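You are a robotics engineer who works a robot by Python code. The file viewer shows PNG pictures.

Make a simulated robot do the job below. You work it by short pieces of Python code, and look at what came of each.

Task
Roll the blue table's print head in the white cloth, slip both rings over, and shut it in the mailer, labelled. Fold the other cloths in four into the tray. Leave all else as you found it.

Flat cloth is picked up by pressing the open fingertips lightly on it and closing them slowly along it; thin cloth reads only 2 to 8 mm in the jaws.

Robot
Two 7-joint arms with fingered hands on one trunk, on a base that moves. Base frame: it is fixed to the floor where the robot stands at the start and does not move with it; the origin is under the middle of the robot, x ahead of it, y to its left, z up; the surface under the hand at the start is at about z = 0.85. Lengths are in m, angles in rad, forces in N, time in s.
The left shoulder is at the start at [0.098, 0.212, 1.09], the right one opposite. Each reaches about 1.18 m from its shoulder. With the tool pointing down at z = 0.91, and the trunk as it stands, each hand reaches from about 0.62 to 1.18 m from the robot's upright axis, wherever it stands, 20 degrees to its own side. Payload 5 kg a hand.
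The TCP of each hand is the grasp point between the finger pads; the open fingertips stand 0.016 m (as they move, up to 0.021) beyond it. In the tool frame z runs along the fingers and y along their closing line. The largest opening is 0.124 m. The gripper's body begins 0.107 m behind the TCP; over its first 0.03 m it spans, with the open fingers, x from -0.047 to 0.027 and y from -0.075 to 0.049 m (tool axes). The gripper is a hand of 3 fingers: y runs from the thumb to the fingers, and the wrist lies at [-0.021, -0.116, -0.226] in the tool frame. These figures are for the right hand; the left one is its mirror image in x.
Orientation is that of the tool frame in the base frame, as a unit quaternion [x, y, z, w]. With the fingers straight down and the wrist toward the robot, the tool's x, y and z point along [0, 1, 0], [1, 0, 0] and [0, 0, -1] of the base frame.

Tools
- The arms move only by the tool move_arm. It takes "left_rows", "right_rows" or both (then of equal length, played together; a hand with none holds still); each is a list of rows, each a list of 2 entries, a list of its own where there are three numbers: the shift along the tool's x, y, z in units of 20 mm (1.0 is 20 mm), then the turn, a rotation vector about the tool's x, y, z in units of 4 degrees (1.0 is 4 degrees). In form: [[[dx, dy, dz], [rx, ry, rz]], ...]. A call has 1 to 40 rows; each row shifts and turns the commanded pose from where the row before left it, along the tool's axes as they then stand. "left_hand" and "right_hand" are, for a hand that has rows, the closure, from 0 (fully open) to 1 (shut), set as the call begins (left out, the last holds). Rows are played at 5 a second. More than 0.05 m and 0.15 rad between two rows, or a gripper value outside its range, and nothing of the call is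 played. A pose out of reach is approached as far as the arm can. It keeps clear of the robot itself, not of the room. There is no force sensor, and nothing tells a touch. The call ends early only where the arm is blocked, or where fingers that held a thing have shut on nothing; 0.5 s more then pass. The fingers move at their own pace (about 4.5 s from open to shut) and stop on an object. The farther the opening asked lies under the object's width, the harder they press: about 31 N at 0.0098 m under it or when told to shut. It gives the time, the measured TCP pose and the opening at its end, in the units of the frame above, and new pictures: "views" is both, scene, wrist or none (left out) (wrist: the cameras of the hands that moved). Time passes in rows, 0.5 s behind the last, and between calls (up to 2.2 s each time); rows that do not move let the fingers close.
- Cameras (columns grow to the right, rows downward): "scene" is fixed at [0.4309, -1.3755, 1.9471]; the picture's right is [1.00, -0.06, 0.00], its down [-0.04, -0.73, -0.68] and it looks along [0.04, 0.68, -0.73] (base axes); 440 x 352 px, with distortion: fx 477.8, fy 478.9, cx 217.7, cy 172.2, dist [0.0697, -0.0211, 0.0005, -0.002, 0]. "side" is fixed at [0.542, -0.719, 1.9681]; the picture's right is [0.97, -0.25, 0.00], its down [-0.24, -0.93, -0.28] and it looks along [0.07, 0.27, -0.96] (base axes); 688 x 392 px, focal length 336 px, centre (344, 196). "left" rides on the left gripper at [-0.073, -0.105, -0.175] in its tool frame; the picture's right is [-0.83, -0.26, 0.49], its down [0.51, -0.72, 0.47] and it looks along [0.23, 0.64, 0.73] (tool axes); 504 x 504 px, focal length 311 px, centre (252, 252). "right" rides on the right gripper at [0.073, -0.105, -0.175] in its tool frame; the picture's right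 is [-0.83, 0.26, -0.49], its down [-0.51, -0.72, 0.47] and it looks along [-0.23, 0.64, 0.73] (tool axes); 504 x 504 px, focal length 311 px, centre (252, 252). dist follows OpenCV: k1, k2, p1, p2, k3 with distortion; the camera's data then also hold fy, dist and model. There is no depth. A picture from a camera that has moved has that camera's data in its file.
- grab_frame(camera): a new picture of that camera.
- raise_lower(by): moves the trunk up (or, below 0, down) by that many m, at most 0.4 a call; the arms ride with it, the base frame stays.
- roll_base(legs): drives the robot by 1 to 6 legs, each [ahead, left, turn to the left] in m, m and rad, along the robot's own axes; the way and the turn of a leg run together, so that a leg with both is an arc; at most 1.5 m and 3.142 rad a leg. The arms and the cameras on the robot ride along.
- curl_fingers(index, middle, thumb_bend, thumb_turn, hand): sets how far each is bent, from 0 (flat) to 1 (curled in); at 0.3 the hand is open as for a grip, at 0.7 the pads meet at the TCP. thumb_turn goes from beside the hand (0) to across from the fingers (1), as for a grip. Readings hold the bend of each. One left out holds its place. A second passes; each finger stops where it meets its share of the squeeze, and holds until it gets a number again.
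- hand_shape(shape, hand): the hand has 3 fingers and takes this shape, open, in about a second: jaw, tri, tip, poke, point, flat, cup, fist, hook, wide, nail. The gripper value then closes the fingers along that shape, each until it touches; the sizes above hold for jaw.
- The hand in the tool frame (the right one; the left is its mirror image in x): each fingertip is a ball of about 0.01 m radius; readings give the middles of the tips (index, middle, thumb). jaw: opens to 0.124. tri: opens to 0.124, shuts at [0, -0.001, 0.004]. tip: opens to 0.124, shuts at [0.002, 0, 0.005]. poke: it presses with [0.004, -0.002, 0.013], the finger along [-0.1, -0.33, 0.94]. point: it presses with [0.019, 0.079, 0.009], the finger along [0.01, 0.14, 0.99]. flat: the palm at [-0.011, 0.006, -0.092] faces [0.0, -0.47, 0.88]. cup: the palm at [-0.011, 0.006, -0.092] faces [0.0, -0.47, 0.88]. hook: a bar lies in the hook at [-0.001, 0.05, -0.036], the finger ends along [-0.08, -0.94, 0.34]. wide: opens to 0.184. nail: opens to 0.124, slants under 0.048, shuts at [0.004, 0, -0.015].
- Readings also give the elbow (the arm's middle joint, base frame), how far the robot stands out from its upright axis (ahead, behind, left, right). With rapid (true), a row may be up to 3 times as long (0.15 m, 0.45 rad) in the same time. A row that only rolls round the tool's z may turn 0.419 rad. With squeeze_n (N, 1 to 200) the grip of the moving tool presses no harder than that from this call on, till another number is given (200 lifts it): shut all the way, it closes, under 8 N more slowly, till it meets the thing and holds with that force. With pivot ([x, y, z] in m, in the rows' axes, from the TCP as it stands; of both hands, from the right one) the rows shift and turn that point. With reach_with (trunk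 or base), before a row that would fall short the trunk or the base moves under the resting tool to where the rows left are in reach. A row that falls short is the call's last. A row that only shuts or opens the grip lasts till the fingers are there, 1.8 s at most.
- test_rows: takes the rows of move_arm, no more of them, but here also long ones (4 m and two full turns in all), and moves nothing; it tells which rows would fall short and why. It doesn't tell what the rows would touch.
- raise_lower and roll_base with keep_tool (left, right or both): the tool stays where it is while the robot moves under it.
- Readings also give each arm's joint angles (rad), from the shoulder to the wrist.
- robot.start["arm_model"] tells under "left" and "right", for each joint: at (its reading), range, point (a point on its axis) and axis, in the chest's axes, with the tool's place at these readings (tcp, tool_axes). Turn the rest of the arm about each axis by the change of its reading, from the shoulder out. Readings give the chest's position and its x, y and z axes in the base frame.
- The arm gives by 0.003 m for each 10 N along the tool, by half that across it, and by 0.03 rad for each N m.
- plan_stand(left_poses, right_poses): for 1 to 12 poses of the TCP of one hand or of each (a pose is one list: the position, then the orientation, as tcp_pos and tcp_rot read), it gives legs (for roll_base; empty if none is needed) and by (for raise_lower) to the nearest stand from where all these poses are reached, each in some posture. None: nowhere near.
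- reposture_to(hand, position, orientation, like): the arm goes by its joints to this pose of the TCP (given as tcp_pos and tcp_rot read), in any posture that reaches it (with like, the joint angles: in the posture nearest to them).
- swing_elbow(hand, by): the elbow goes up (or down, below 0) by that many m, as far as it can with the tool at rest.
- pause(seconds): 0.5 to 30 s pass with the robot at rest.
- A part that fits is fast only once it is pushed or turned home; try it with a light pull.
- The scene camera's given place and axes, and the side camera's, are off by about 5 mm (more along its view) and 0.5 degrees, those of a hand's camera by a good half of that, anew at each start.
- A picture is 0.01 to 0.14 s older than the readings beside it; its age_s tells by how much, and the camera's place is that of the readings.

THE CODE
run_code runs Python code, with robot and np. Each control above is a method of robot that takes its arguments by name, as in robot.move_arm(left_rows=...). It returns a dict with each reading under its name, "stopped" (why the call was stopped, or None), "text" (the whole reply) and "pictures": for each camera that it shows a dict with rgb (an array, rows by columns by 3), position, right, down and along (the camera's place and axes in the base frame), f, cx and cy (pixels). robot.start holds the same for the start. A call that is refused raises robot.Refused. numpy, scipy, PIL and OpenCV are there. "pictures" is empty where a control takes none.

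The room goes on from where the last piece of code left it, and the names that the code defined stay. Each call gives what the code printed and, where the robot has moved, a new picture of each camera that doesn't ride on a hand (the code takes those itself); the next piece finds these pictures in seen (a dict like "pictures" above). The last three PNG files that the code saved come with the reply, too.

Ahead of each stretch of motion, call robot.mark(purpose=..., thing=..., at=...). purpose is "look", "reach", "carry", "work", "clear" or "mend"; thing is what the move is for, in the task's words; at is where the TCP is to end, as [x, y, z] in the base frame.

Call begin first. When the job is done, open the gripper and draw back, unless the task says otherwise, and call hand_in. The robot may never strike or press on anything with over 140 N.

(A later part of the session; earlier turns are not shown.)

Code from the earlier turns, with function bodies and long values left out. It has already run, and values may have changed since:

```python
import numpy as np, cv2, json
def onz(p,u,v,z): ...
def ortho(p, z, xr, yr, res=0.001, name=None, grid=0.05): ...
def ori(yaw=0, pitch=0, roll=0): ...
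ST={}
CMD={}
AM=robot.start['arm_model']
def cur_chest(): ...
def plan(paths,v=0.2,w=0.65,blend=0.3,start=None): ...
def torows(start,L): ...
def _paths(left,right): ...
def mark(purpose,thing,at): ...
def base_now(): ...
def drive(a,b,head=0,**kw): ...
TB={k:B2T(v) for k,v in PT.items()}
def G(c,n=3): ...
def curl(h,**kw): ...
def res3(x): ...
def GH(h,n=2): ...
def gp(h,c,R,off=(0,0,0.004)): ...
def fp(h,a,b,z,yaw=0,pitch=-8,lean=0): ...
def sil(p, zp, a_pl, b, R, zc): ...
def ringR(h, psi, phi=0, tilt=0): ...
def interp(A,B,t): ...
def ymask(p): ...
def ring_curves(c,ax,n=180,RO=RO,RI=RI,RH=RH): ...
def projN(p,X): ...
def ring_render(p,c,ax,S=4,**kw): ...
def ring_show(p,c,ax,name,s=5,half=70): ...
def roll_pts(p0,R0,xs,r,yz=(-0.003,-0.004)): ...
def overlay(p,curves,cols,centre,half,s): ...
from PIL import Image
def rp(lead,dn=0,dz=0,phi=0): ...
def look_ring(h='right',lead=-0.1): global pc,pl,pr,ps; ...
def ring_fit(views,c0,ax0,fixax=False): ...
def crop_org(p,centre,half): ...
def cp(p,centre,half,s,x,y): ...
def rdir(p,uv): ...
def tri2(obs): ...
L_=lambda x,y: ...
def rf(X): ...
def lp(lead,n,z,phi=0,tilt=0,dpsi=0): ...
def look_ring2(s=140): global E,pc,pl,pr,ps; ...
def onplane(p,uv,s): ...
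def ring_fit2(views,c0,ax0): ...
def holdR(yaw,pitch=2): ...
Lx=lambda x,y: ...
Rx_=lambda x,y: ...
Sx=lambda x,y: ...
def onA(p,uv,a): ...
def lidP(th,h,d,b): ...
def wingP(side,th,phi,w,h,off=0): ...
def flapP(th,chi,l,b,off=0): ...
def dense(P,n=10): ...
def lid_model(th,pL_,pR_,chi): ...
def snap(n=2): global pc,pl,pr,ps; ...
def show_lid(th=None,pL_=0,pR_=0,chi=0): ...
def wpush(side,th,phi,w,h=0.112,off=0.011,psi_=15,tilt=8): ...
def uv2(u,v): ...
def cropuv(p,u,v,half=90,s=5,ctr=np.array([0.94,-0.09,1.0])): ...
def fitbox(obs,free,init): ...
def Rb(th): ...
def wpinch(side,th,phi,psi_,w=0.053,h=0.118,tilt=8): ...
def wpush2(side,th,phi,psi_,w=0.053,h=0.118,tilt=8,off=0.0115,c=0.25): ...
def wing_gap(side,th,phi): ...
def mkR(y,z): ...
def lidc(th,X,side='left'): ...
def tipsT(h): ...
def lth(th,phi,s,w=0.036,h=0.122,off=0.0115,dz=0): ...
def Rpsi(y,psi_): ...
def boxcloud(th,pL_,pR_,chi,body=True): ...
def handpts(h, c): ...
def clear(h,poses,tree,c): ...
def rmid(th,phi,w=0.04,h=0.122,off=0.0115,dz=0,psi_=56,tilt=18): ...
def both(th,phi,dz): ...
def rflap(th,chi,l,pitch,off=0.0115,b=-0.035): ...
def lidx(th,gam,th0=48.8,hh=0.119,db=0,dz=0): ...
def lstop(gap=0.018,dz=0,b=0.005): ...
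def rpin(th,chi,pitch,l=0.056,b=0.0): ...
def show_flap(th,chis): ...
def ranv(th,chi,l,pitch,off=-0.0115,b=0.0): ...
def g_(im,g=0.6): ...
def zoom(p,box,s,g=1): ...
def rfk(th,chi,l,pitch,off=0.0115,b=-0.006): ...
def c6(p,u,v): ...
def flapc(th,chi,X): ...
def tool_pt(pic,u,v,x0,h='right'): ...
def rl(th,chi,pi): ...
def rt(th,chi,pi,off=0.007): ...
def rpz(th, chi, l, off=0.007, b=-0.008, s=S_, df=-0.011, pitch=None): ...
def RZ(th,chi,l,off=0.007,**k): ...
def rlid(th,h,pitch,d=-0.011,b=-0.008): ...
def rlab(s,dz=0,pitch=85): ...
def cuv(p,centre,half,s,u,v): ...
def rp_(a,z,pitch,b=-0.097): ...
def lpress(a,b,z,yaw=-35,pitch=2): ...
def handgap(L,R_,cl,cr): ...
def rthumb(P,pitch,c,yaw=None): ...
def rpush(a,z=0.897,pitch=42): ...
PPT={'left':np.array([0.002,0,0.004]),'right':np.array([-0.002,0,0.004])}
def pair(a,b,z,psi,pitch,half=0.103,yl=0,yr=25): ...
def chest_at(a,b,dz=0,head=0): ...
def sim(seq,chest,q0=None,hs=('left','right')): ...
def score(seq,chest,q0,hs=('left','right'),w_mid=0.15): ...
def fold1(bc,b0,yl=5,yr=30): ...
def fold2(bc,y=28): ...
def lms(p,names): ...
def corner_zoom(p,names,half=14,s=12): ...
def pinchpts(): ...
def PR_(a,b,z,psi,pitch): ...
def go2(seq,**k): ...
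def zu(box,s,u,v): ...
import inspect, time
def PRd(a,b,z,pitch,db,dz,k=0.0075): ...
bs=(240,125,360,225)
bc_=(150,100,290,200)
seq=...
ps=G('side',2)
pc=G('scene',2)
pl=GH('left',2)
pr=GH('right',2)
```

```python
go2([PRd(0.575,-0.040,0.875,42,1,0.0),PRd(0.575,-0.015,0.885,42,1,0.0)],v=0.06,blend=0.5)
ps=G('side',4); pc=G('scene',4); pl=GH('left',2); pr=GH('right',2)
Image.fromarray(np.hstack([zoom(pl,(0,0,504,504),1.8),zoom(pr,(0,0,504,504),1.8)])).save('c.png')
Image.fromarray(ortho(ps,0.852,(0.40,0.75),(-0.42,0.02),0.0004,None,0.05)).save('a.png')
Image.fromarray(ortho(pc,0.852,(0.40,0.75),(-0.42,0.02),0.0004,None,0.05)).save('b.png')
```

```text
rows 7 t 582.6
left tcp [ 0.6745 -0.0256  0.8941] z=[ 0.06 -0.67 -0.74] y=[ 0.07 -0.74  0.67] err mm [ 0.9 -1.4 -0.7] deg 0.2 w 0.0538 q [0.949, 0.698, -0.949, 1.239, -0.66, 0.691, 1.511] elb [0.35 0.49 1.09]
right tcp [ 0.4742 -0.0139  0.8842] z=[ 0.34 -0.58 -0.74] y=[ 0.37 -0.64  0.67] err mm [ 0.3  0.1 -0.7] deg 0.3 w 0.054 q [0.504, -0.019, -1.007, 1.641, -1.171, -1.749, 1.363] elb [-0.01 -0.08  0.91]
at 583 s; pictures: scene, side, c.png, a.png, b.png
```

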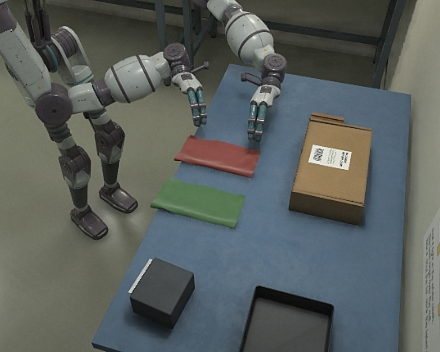

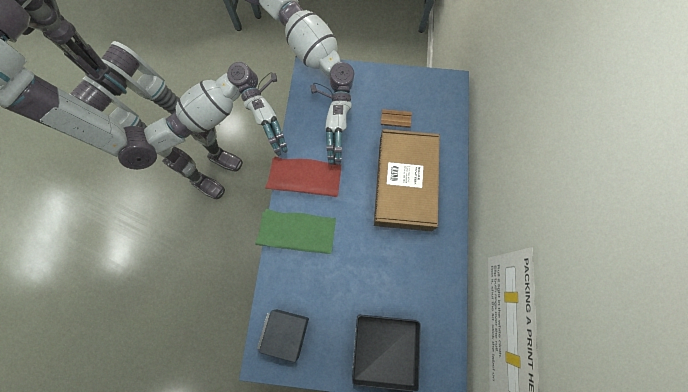

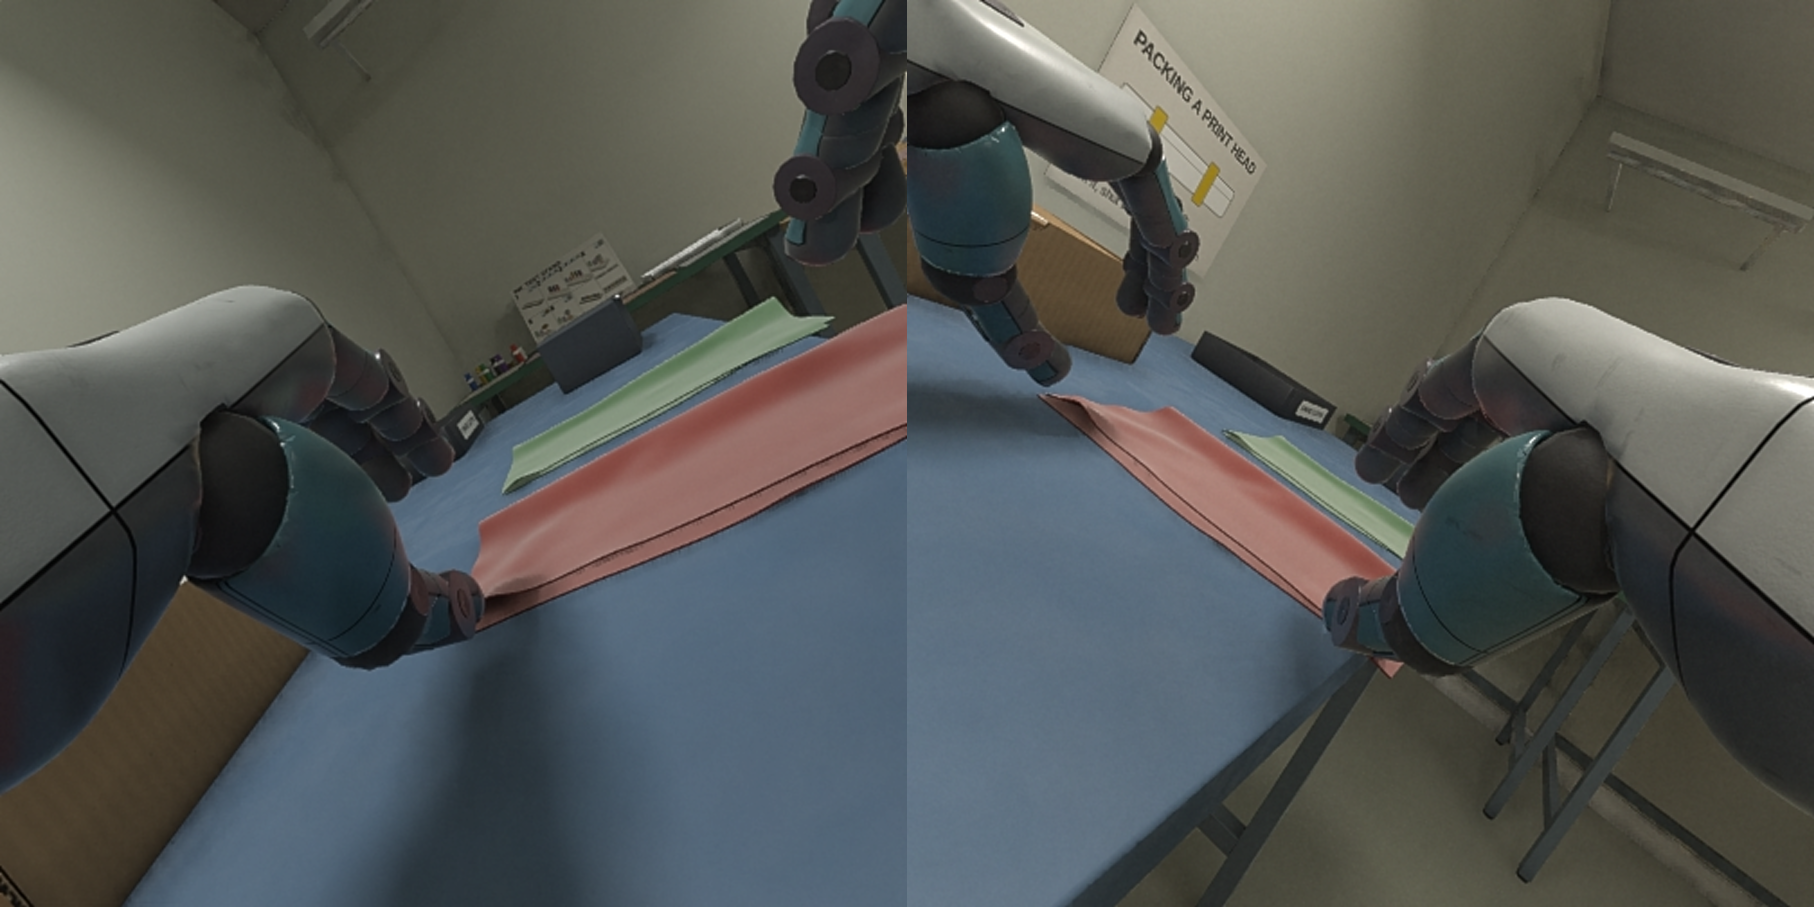

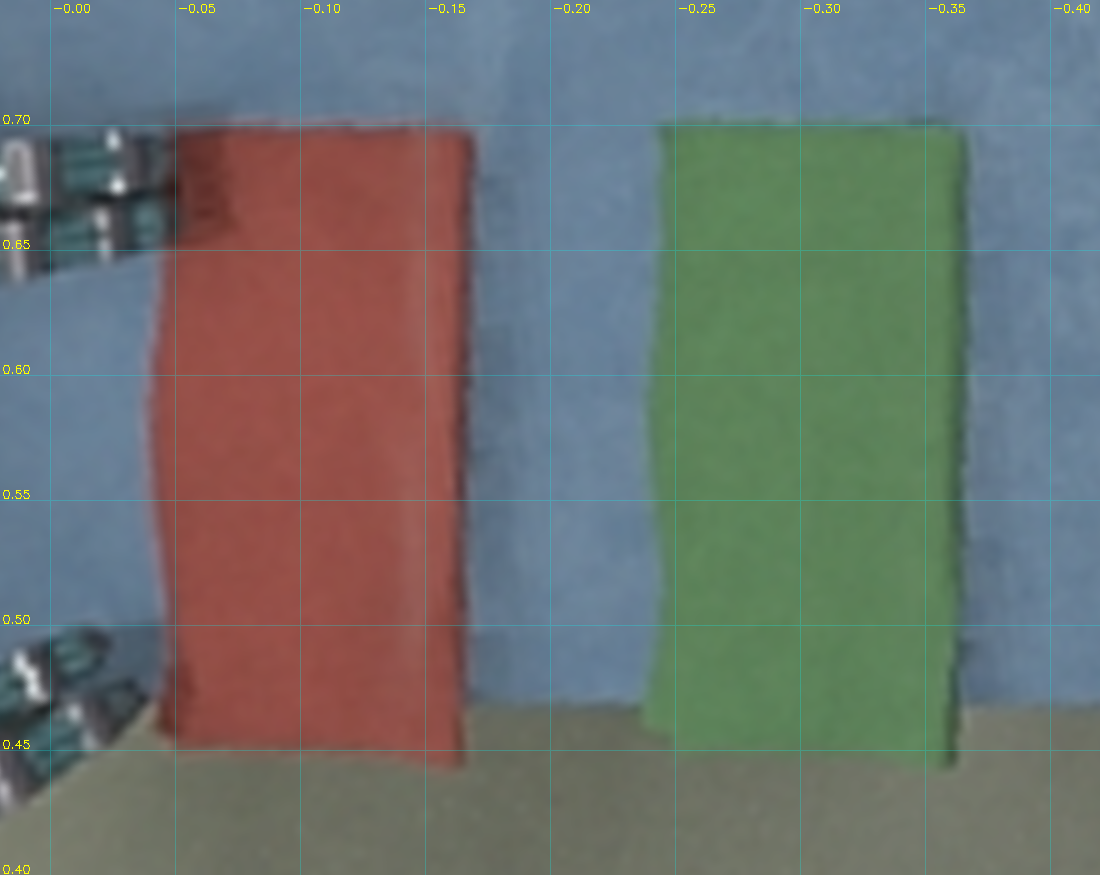

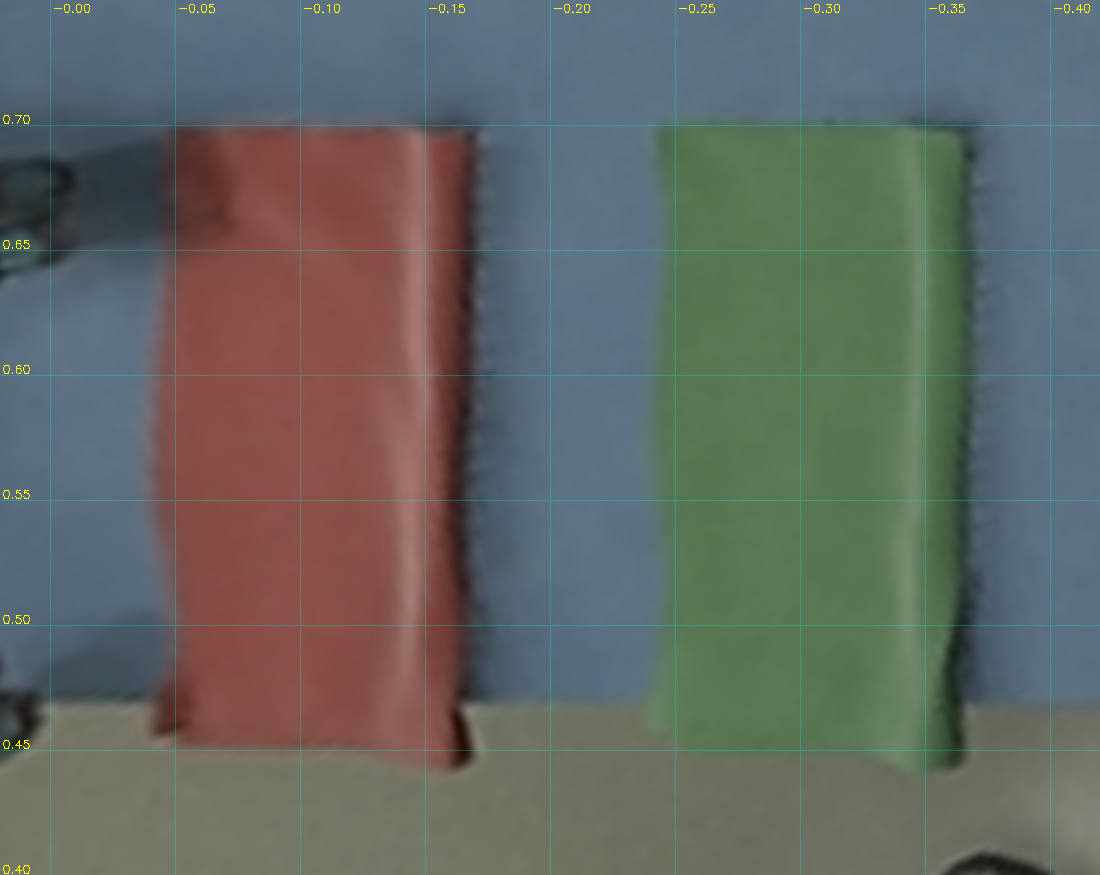

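```python
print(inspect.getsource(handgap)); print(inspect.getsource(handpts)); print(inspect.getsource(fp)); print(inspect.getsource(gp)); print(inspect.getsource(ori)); print(PPT)
for half in(0.038,0.041,0.044):
    print(half,[(y,round(handgap(*pair(0.5,0,0.9,0,50,half=half,yl=-y,yr=y).values(),1,1))) for y in(10,15,20,24,28)], [(y,round(handgap(*pair(0.5,0,0.9,0,30,half=half,yl=-y,yr=y).values(),1,1))) for y in(10,15,20,24,28)])
print(ST['stands out'] if 'stands out' in ST else [k for k in ST])
```

```text
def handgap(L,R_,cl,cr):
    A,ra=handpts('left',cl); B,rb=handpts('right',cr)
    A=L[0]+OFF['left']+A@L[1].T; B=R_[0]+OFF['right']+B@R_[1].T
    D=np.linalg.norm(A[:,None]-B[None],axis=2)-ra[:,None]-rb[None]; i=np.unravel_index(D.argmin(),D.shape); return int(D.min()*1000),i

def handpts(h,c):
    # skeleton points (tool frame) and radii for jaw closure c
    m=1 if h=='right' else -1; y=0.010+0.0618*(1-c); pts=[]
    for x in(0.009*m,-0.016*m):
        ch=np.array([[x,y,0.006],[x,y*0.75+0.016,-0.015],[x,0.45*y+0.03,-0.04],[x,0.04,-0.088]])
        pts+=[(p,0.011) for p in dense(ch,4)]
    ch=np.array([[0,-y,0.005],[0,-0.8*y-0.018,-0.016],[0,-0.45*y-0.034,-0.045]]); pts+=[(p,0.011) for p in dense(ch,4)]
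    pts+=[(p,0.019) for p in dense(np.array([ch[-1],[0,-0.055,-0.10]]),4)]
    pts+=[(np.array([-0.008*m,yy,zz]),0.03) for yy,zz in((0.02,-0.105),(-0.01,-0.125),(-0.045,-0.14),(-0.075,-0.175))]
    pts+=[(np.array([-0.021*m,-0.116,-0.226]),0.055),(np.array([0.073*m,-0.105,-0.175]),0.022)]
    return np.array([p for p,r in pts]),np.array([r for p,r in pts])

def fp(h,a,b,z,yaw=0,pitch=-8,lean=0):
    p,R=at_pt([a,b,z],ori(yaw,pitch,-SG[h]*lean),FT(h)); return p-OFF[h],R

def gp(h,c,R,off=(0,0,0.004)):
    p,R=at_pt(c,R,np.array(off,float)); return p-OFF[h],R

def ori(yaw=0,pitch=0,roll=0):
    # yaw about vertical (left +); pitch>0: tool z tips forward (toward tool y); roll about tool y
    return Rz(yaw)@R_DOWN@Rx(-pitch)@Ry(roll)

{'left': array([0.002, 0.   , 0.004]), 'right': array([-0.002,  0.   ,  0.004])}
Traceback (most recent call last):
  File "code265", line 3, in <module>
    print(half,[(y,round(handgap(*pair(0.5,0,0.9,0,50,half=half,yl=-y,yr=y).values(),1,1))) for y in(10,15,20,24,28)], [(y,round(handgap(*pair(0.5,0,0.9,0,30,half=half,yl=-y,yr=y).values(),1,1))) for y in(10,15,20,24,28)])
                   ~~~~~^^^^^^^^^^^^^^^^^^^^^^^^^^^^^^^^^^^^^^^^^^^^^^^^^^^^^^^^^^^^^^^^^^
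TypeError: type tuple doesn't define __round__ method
at 583 s; pictures: none, as the robot has not moved
```

```python
for half in(0.038,0.041,0.044):
    for pit in(50,30):
        print(half,pit,[(y,handgap(*pair(0.5,0,0.9,0,pit,half=half,yl=-y,yr=y).values(),1,1)[0]) for y in(5,10,15,20,24,28)])
print([k for k in ST])
print([ (k,ST[k]) for k in ST if 'stand' in k or 'trunk' in k or 'chest' in k])
print(tipsT('left'),tipsT('right'))
```

```text
0.038 50 [(5, -6), (10, -43), (15, -6), (20, 27), (24, 27), (28, 27)]
0.038 30 [(5, -4), (10, -34), (15, -19), (20, 14), (24, 25), (28, 24)]
0.041 50 [(5, -12), (10, -38), (15, 0), (20, 33), (24, 33), (28, 33)]
0.041 30 [(5, -8), (10, -40), (15, -13), (20, 20), (24, 31), (28, 30)]
0.044 50 [(5, -18), (10, -32), (15, 5), (20, 39), (24, 39), (28, 39)]
0.044 30 [(5, -14), (10, -41), (15, -7), (20, 26), (24, 37), (28, 36)]
['stopped', 'text', 'clock', 'left_tcp_pos', 'left_tcp_rot', 'left_width', 'left_shape', 'left_bend', 'left_fingertips', 'left_joint angles', 'left_elbow', 'right_tcp_pos', 'right_tcp_rot', 'right_width', 'right_shape', 'right_bend', 'right_fingertips', 'right_joint angles', 'right_elbow', 'trunk travel left (down, up)', 'robot x, y, heading', 'stands out', 'chest position', 'chest axes', 'arm_model', "left joints allow a turn about the tool's z of", "right joints allow a turn about the tool's z of", 'right hand out of reach, approached as far as the arm can', 'taken']
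[('trunk travel left (down, up)', [-0.54, 0.024]), ('stands out', [0.84, 0.26, 0.59, 0.29]), ('chest position', [-0.0548, 0.1701, 1.3613]), ('chest axes', [[0.7231, -0.6568, -0.2138], [0.6723, 0.7402, 0.0001], [0.1582, -0.1438, 0.9769]])]
[[-0.0088  0.056   0.0057]
 [ 0.0153  0.0553  0.0058]
 [ 0.0009 -0.0117  0.0022]] [[ 0.0089  0.0564  0.005 ]
 [-0.0165  0.0562  0.0047]
 [ 0.0004 -0.0121  0.0043]]
at 583 s; pictures: none, as the robot has not moved
```

```python
def P2(a,b,z,pitch,psi=0,y=23,half=0.041): return pair(a,b,z,psi,pitch,half=half,yl=-y,yr=y)
TBc=-0.638
def seq2(bc):
    return [P2(0.47,bc,0.90,50),P2(0.462,bc,0.854,50),P2(0.52,bc,0.96,50),P2(0.60,bc-0.02,1.10,50),P2(0.70,(bc+TBc)/2,1.16,48),P2(0.82,TBc,1.14,45),P2(0.85,TBc,1.085,45),P2(0.97,TBc,0.97,42),P2(0.865,TBc,0.89,28),P2(0.83,TBc,0.93,30)]
q0={h:ST[h+'_joint angles'] for h in('left','right')}
print(cur_chest(),base_now())
qs={'left':[-0.2,0.9,-0.2,2.2,-0.9,-1.1,1.5],'right':[0.775,0.44,-1.15,1.92,-0.456,-0.332,1.121]}
t0=time.time(); res=[]
for a in(-0.12,-0.06,0.0):
    for b in(-0.25,-0.35,-0.45):
        for hd in(0,-12):
            ch=chest_at(a,b,0,hd)
            s=score(seq2(-0.105),ch,qs)[0]; s2=score(seq2(-0.303),ch,qs)[0]
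            res.append((round(min(s,s2),2),a,b,hd,round(s,2),round(s2,2)))
print(sorted(res,reverse=True),time.time()-t0)
```

```text
(array([-0.11065516,  0.14032992,  1.3613    ]), array([[ 9.06690727e-01,  3.72121652e-01,  1.98402671e-01],
       [-3.63554363e-01,  9.28121116e-01, -7.96370522e-02],
       [-2.13800000e-01,  1.00000000e-04,  9.76900000e-01]])) (array([-0.11298287,  0.14085124]), np.float64(-21.597806383089342))
[(np.float64(0.2), 0.0, -0.35, 0, np.float64(0.27), np.float64(0.2)), (np.float64(0.19), 0.0, -0.45, 0, np.float64(0.19), np.float64(0.21)), (np.float64(0.15), -0.06, -0.45, 0, np.float64(0.15), np.float64(0.34)), (np.float64(0.12), 0.0, -0.25, -12, np.float64(0.12), np.float64(0.15)), (np.float64(0.08), 0.0, -0.25, 0, np.float64(0.09), np.float64(0.08)), (np.float64(0.06), -0.06, -0.35, 0, np.float64(0.06), np.float64(0.06)), (np.float64(-0.91), -0.12, -0.45, -12, np.float64(-0.91), np.float64(-0.89)), (np.float64(-1.58), -0.12, -0.25, 0, np.float64(-1.54), np.float64(-1.58)), (np.float64(-2.54), 0.0, -0.45, -12, np.float64(-2.54), np.float64(0.13)), (np.float64(-2.81), -0.12, -0.25, -12, np.float64(-2.78), np.float64(-2.81)), (np.float64(-3.16), -0.06, -0.45, -12, np.float64(-3.16), np.float64(0.25)), (np.float64(-3.52), -0.06, -0.25, 0, np.float64(-3.52), np.float64(-3.48)), (np.float64(-3.72), 0.0, -0.35, -12, np.float64(-3.72), np.float64(0.11)), (np.float64(-4.25), -0.06, -0.35, -12, np.float64(-4.25), np.float64(-0.08)), (np.float64(-11.21), -0.12, -0.35, -12, np.float64(-11.21), np.float64(-5.02)), (np.float64(-11.55), -0.06, -0.25, -12, np.float64(-11.55), np.float64(-10.17)), (np.float64(-16.21), -0.12, -0.35, 0, np.float64(-16.21), np.float64(-15.68)), (np.float64(-19.02), -0.12, -0.45, 0, np.float64(-19.02), np.float64(-18.84))] 2.7531442642211914
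at 583 s; pictures: none, as the robot has not moved
```

```python
print({h:np.round(AM[h]['range'],2).tolist() for h in AM})
ch=chest_at(-0.03,-0.42,0,0)
_=sim(seq2(-0.105),ch,qs)
```

```text
{'left': [[-1.15, 2.97], [-0.4, 2.57], [-2.57, 2.57], [0.03, 2.51], [-2.86, 2.86], [-2.01, 2.01], [-3.0, 3.0]], 'right': [[-1.15, 2.97], [-0.4, 2.57], [-2.57, 2.57], [0.03, 2.51], [-2.86, 2.86], [-2.01, 2.01], [-3.0, 3.0]]}
l [ 0.47 -0.07  0.91] err 0.000 q [-0.33  1.32 -0.3   2.07 -1.75 -0.6   2.7 ] marg 0.30 j7 elb [-0.05  0.25  1.23] wr [0.25 0.05 0.97]
l [ 0.46 -0.07  0.86] err 0.000 q [-0.14  1.3  -0.57  1.99 -1.8  -0.68  2.73] marg 0.27 j7 elb [-0.03  0.25  1.21] wr [0.24 0.05 0.92]
l [ 0.52 -0.07  0.97] err 0.000 q [-0.02  1.46 -0.53  2.11 -1.53 -0.6   2.64] marg 0.36 j7 elb [0.01 0.27 1.28] wr [0.3  0.05 1.03]
l [ 0.6  -0.09  1.11] err 0.000 q [ 0.18  1.46 -0.36  2.18 -0.96 -0.34  2.24] marg 0.33 j4 elb [0.03 0.27 1.29] wr [0.38 0.03 1.17]
l [ 0.7  -0.34  1.17] err 0.000 q [ 1.05  0.9  -0.99  2.15 -0.01 -0.73  1.16] marg 0.37 j4 elb [0.25 0.15 1.16] wr [ 0.48 -0.22  1.23]
l [ 0.82 -0.6   1.15] err 0.000 q [ 1.23  0.28 -1.1   1.63 -0.08 -0.85  1.05] marg 0.68 j2 elb [ 0.4  -0.11  1.12] wr [ 0.6  -0.49  1.23]
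l [ 0.85 -0.6   1.09] err 0.000 q [ 1.18  0.25 -1.1   1.5  -0.16 -0.73  1.08] marg 0.65 j2 elb [ 0.39 -0.12  1.1 ] wr [ 0.63 -0.49  1.17]
l [ 0.97 -0.6   0.98] err 0.000 q [ 1.22  0.04 -1.08  0.87 -0.27 -0.34  1.16] marg 0.44 j2 elb [ 0.41 -0.22  1.12] wr [ 0.76 -0.49  1.07]
l [ 0.86 -0.6   0.9 ] err 0.000 q [ 1.19  0.16 -1.26  1.16  0.06 -0.63  1.03] marg 0.56 j2 elb [ 0.39 -0.17  1.1 ] wr [ 0.68 -0.5   1.05]
l [ 0.83 -0.6   0.94] err 0.000 q [ 1.16  0.22 -1.23  1.35  0.02 -0.74  1.04] marg 0.62 j2 elb [ 0.38 -0.14  1.09] wr [ 0.64 -0.5   1.08]
r [ 0.46 -0.16  0.9 ] err 0.000 q [ 0.28  0.12 -1.06  1.89 -1.09 -0.75  1.13] marg 0.52 j2 elb [ 0.04 -0.66  0.88] wr [ 0.25 -0.27  0.96]
r [ 0.46 -0.16  0.85] err 0.000 q [ 0.26  0.13 -1.08  1.81 -1.21 -0.71  1.28] marg 0.53 j2 elb [ 0.03 -0.66  0.88] wr [ 0.24 -0.27  0.91]
r [ 0.51 -0.16  0.96] err 0.000 q [ 0.42  0.11 -1.06  1.93 -0.88 -0.82  1.01] marg 0.51 j2 elb [ 0.11 -0.65  0.89] wr [ 0.3  -0.27  1.02]
r [ 0.59 -0.18  1.1 ] err 0.000 q [ 0.7   0.1  -0.99  2.02 -0.52 -1.    0.82] marg 0.49 j4 elb [ 0.23 -0.65  0.94] wr [ 0.38 -0.29  1.16]
r [ 0.69 -0.42  1.16] err 0.000 q [ 0.84  0.57 -0.75  2.12  0.02 -0.85  0.8 ] marg 0.39 j4 elb [ 0.26 -0.87  1.04] wr [ 0.48 -0.54  1.22]
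r [ 0.81 -0.69  1.14] err 0.000 q [ 1.04  0.99 -0.86  1.74  0.57 -0.31  0.63] marg 0.77 j4 elb [ 0.22 -1.02  1.18] wr [ 0.6  -0.8   1.22]
r [ 0.84 -0.69  1.08] err 0.000 q [ 1.03  0.92 -0.9   1.61  0.55 -0.22  0.59] marg 0.91 j4 elb [ 0.23 -1.    1.16] wr [ 0.63 -0.8   1.16]
r [ 0.97 -0.69  0.97] err 0.000 q [ 1.33  0.68 -1.39  1.02  0.72  0.11  0.6 ] marg 0.99 j4 elb [ 0.35 -0.91  1.19] wr [ 0.76 -0.8   1.06]
r [ 0.86 -0.69  0.89] err 0.000 q [ 1.23  0.82 -1.36  1.31  0.71 -0.16  0.57] marg 1.20 j3 elb [ 0.29 -0.96  1.18] wr [ 0.68 -0.79  1.04]
r [ 0.83 -0.69  0.93] err 0.000 q [ 1.12  0.9  -1.2   1.49  0.61 -0.25  0.61] marg 1.03 j4 elb [ 0.25 -0.99  1.17] wr [ 0.64 -0.79  1.07]
at 583 s; pictures: none, as the robot has not moved
```

```python
S2=(-0.04,-0.39,0)
(a0,b0_),h0=base_now()
def rel(a,b):
    d=np.array([a-S2[0],b-S2[1]]); c,s=np.cos(np.radians(h0)),np.sin(np.radians(h0)); return np.array([a0+c*d[0]-s*d[1],b0_+s*d[0]+c*d[1]])
hp=rel(0.455,-0.303); print(hp)
seq=[pair(0.555,0.0,0.94,-80,45,half=0.095,yl=0,yr=30),pair(0.46,0.03,0.955,-50,48,half=0.07,yl=-14,yr=27),pair(hp[0],hp[1],0.945,h0,50,half=0.046,yl=-23,yr=23)]
pl_=plan(_paths([s['left'] for s in seq],[s['right'] for s in seq]),0.18,0.65,0.5)
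print([handgap(l,r,0.5,0.5)[0] for l,r in zip(pl_['left'],pl_['right'])])
_=sim(seq,cur_chest())
print(robot.test_rows(left_rows=torows(CMD['left'],pl_['left']),right_rows=torows(CMD['right'],pl_['right']))['text'][:300])
```

```text
[0.37928721 0.03953899]
[101, 101, 102, 101, 97, 91, 79, 65, 50, 37, 30, 28]
l [0.65 0.01 0.95] err 0.000 q [ 0.86  0.85 -0.89  1.5  -0.6   0.53  1.55] marg 1.02 j4 elb [0.32 0.57 1.1 ] wr [0.63 0.26 1.03]
l [0.51 0.07 0.96] err 0.000 q [ 0.34  1.02 -0.58  2.03 -0.51  0.04  1.39] marg 0.48 j4 elb [0.19 0.67 1.09] wr [0.42 0.3  1.03]
l [0.39 0.08 0.95] err 0.000 q [-0.12  0.77 -0.39  2.33 -0.74 -0.37  1.24] marg 0.18 j4 elb [0.03 0.66 1.01] wr [0.23 0.27 1.01]
r [ 0.46 -0.02  0.94] err 0.000 q [ 0.43  0.05 -0.96  1.86 -1.21 -1.57  1.2 ] marg 0.44 j6 elb [-0.06 -0.1   0.89] wr [0.29 0.15 1.02]
r [ 0.4  -0.02  0.95] err 0.000 q [ 0.31  0.35 -0.96  2.17 -1.02 -1.16  1.15] marg 0.34 j4 elb [-0.16 -0.21  0.9 ] wr [0.17 0.05 1.02]
r [ 0.36 -0.01  0.94] err 0.000 q [ 0.3   0.65 -0.98  2.27 -0.89 -0.76  1.27] marg 0.24 j4 elb [-0.22 -0.33  0.96] wr [ 0.11 -0.04  1.  ]
every row is in reach
left fingertips at the last pose, as now bent (base frame): [[0.405, -0.104, 0.993], [0.427, -0.094, 0.993], [0.395, -0.059, 0.942]]
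right fingertips at the last pose, as now bent (base frame): [[0.372, -0.14, 0.983], [0.364, -0.163, 0.983], [0.327, -0.134, 0.931]]
at 583 s; pictures: scene, side
```

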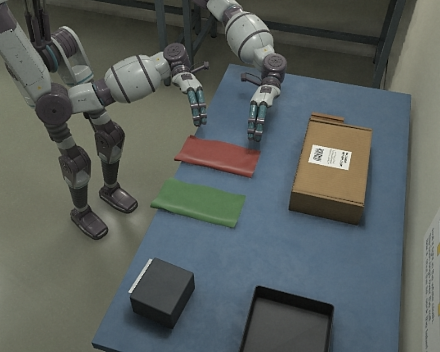

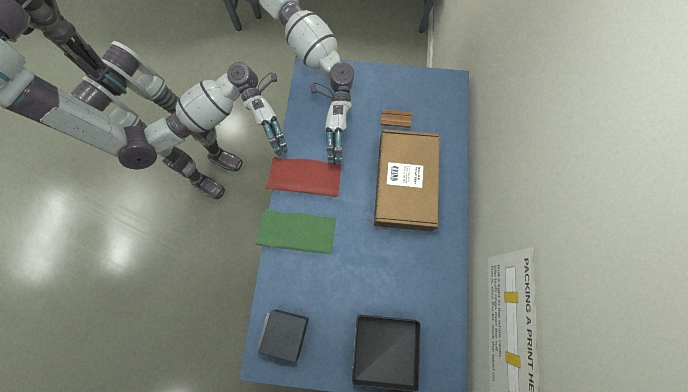

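```python
S2=(-0.055,-0.40,0)
hp=rel(0.452,-0.303); print(hp)
seq=[pair(0.555,0.0,0.94,-80,45,half=0.095,yl=0,yr=30),pair(0.465,0.03,0.955,-50,48,half=0.07,yl=-14,yr=27),pair(hp[0],hp[1],0.935,h0,50,half=0.047,yl=-23,yr=23)]
mark('reach','green cloth',[0.452,-0.303,0.935])
go2(seq,v=0.18,w=0.65,blend=0.5)
for h in('left','right'): curl(h,index=0.7,middle=0.7,thumb_bend=0.15)
r=drive(*S2)
print(cur_chest())
snap(2)
Image.fromarray(np.hstack([zoom(pl,(0,0,504,504),1.8),zoom(pr,(0,0,504,504),1.8)])).save('c.png')
```

```text
[0.39412559 0.04441983]
rows 12 t 585.8
left tcp [0.4092 0.0837 0.9442] z=[ 0.55 -0.53 -0.65] y=[ 0.46 -0.45  0.76] err mm [ 0.4 -1.  -0.2] deg 0.2 w 0.0538 q [-0.084, 0.803, -0.417, 2.29, -0.812, -0.368, 1.351] elb [0.05 0.67 1.02]
right tcp [ 0.372  -0.0072  0.9334] z=[ 0.76  0.01 -0.65] y=[0.65 0.01 0.76] err mm [-0.  -0.  -1.1] deg 0.4 w 0.054 q [0.504, 0.698, -1.199, 2.224, -0.927, -0.895, 1.433] elb [-0.16 -0.37  0.99]
left curl None [0.59, 0.61, 0.29, 1.0] [[-0.0084, 0.0218, 0.0071], [0.0154, 0.0209, 0.0076], [0.0114, -0.0821, -0.0035]] 0.091
right curl None [0.61, 0.62, 0.23, 1.0] [[0.0085, 0.02, 0.007], [-0.0159, 0.0203, 0.0068], [-0.0097, -0.0842, -0.0036]] 0.0908
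stopped None base (array([-0.05969771, -0.39775538]), np.float64(-0.627551081301212)) t 593.7
left tcp [ 0.4486 -0.2601  0.9441] z=[ 0.7  -0.3  -0.64] y=[ 0.59 -0.25  0.76] err mm [0. 0. 0.] deg 0.0 w 0.0822 q [-0.084, 0.803, -0.417, 2.29, -0.81, -0.368, 1.351] elb [-0.1   0.15  1.02]
right tcp [ 0.4469 -0.3576  0.9332] z=[ 0.7   0.3  -0.64] y=[0.59 0.25 0.76] err mm [0. 0. 0.] deg 0.0 w 0.0818 q [0.506, 0.702, -1.199, 2.222, -0.927, -0.885, 1.436] elb [ 0.09 -0.89  0.99]
(array([-0.05640871, -0.39770582,  1.3617    ]), array([[ 9.77294837e-01,  5.14630482e-03,  2.11633336e-01],
       [-5.16636171e-03,  1.00001266e+00, -4.59343841e-04],
       [-2.11700000e-01, -6.00000000e-04,  9.77300000e-01]]))
at 594 s; pictures: scene, side, c.png
```

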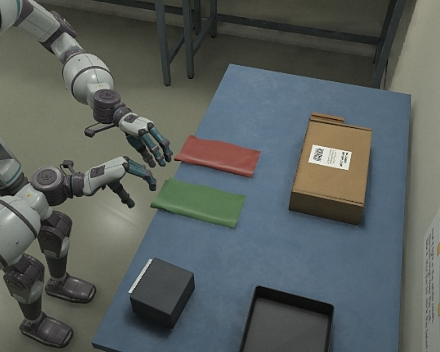

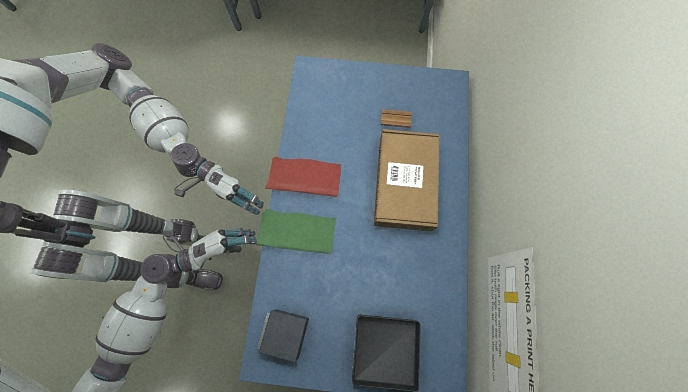

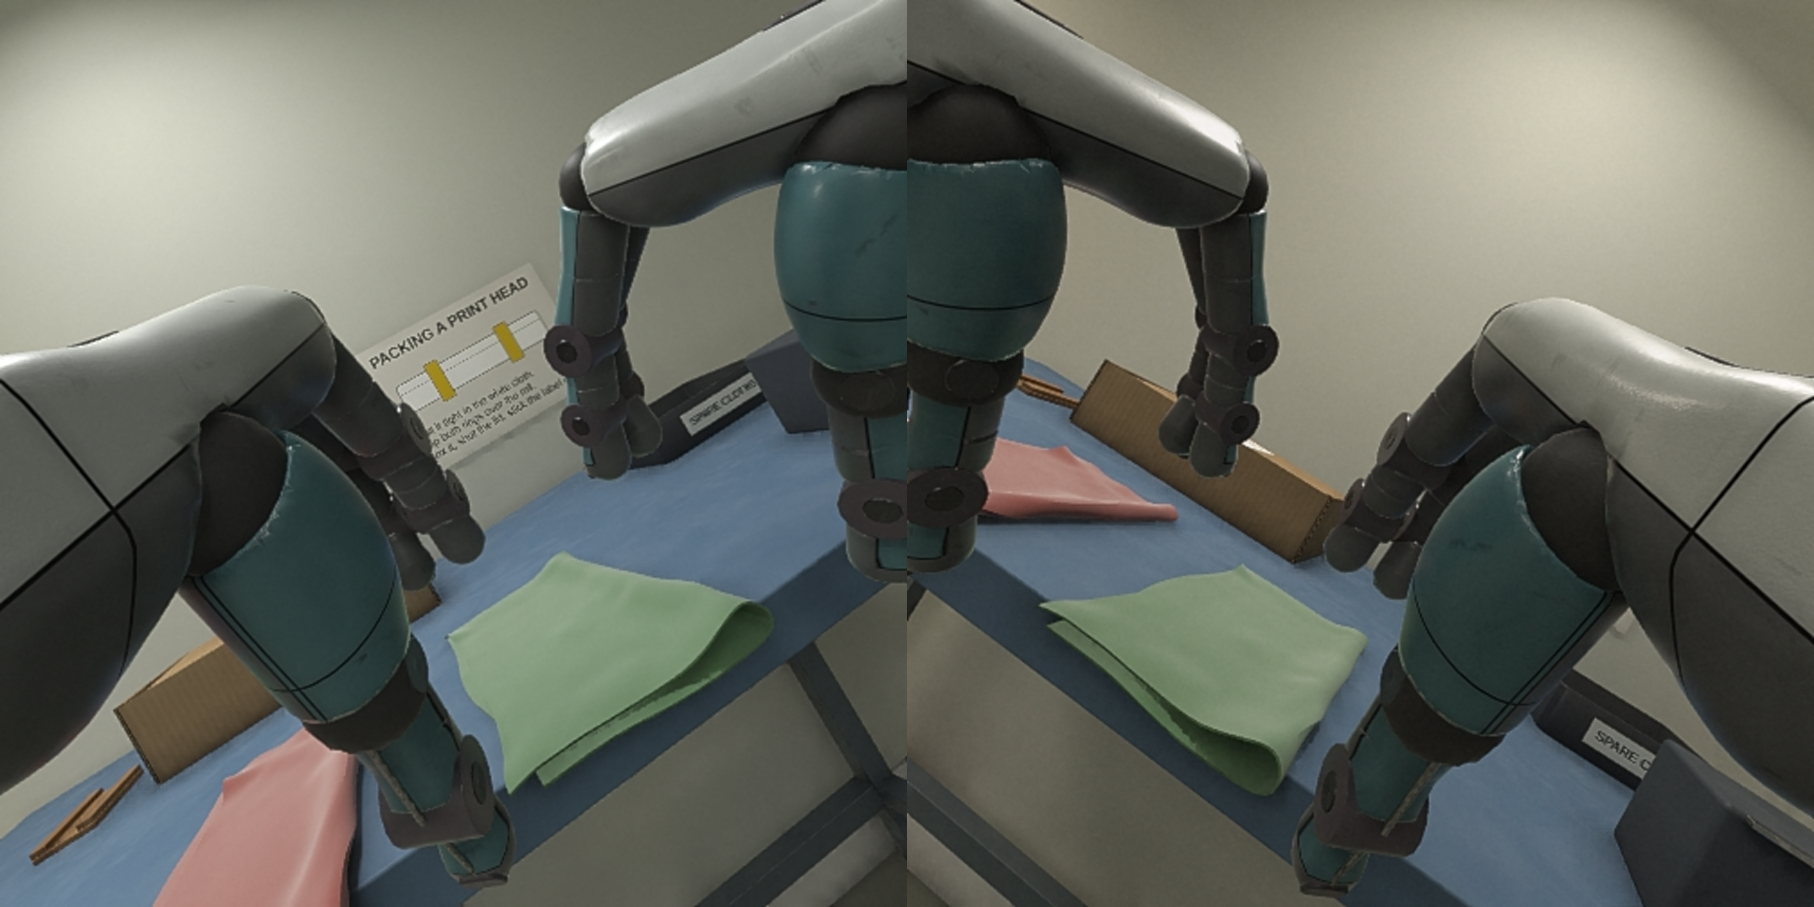

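```python
print({k:np.round(v,4).tolist() for k,v in TB.items()})
ps=G('side',6); pc=G('scene',6); pl=GH('left',4); pr=GH('right',4)
Image.fromarray(zoom(pl,(220,280,460,460),7)).save('a.png')
Image.fromarray(zoom(pr,(50,280,290,460),7)).save('b.png')
Image.fromarray(np.vstack([zoom(ps,(245,200,345,260),14),zoom(pc,(145,170,245,235),14)])).save('c.png')
```

```text
{'tFL': [1.1513, 0.3929, 0.848], 'rFL': [0.7428, 0.3679, 0.8499], 'rFR': [0.7421, 0.1175, 0.8499], 'rNR': [0.4912, 0.1217, 0.8499], 'rNL': [0.4917, 0.3692, 0.8498], 'gFL': [0.746, 0.0717, 0.8496], 'gFR': [0.7362, -0.1804, 0.8497], 'gNR': [0.4847, -0.167, 0.8498], 'gNL': [0.4975, 0.0847, 0.8499], 'wFL': [0.7985, -0.2153, 0.8499], 'wFR': [0.7942, -0.4695, 0.8498], 'wNL': [0.4966, -0.2075, 0.8498], 'wNR': [0.4921, -0.4615, 0.8497], 'ringA': [0.8518, 0.2548, 0.8739], 'ringB': [0.8476, -0.4431, 0.8729], 'bNLt': [0.8237, 0.0681, 0.9355], 'bNRt': [0.8228, -0.2478, 0.9355], 'bNRb': [0.823, -0.2486, 0.8481], 'bNLb': [0.8238, 0.0706, 0.8478]}
at 594 s; pictures: a.png, b.png, c.png
```

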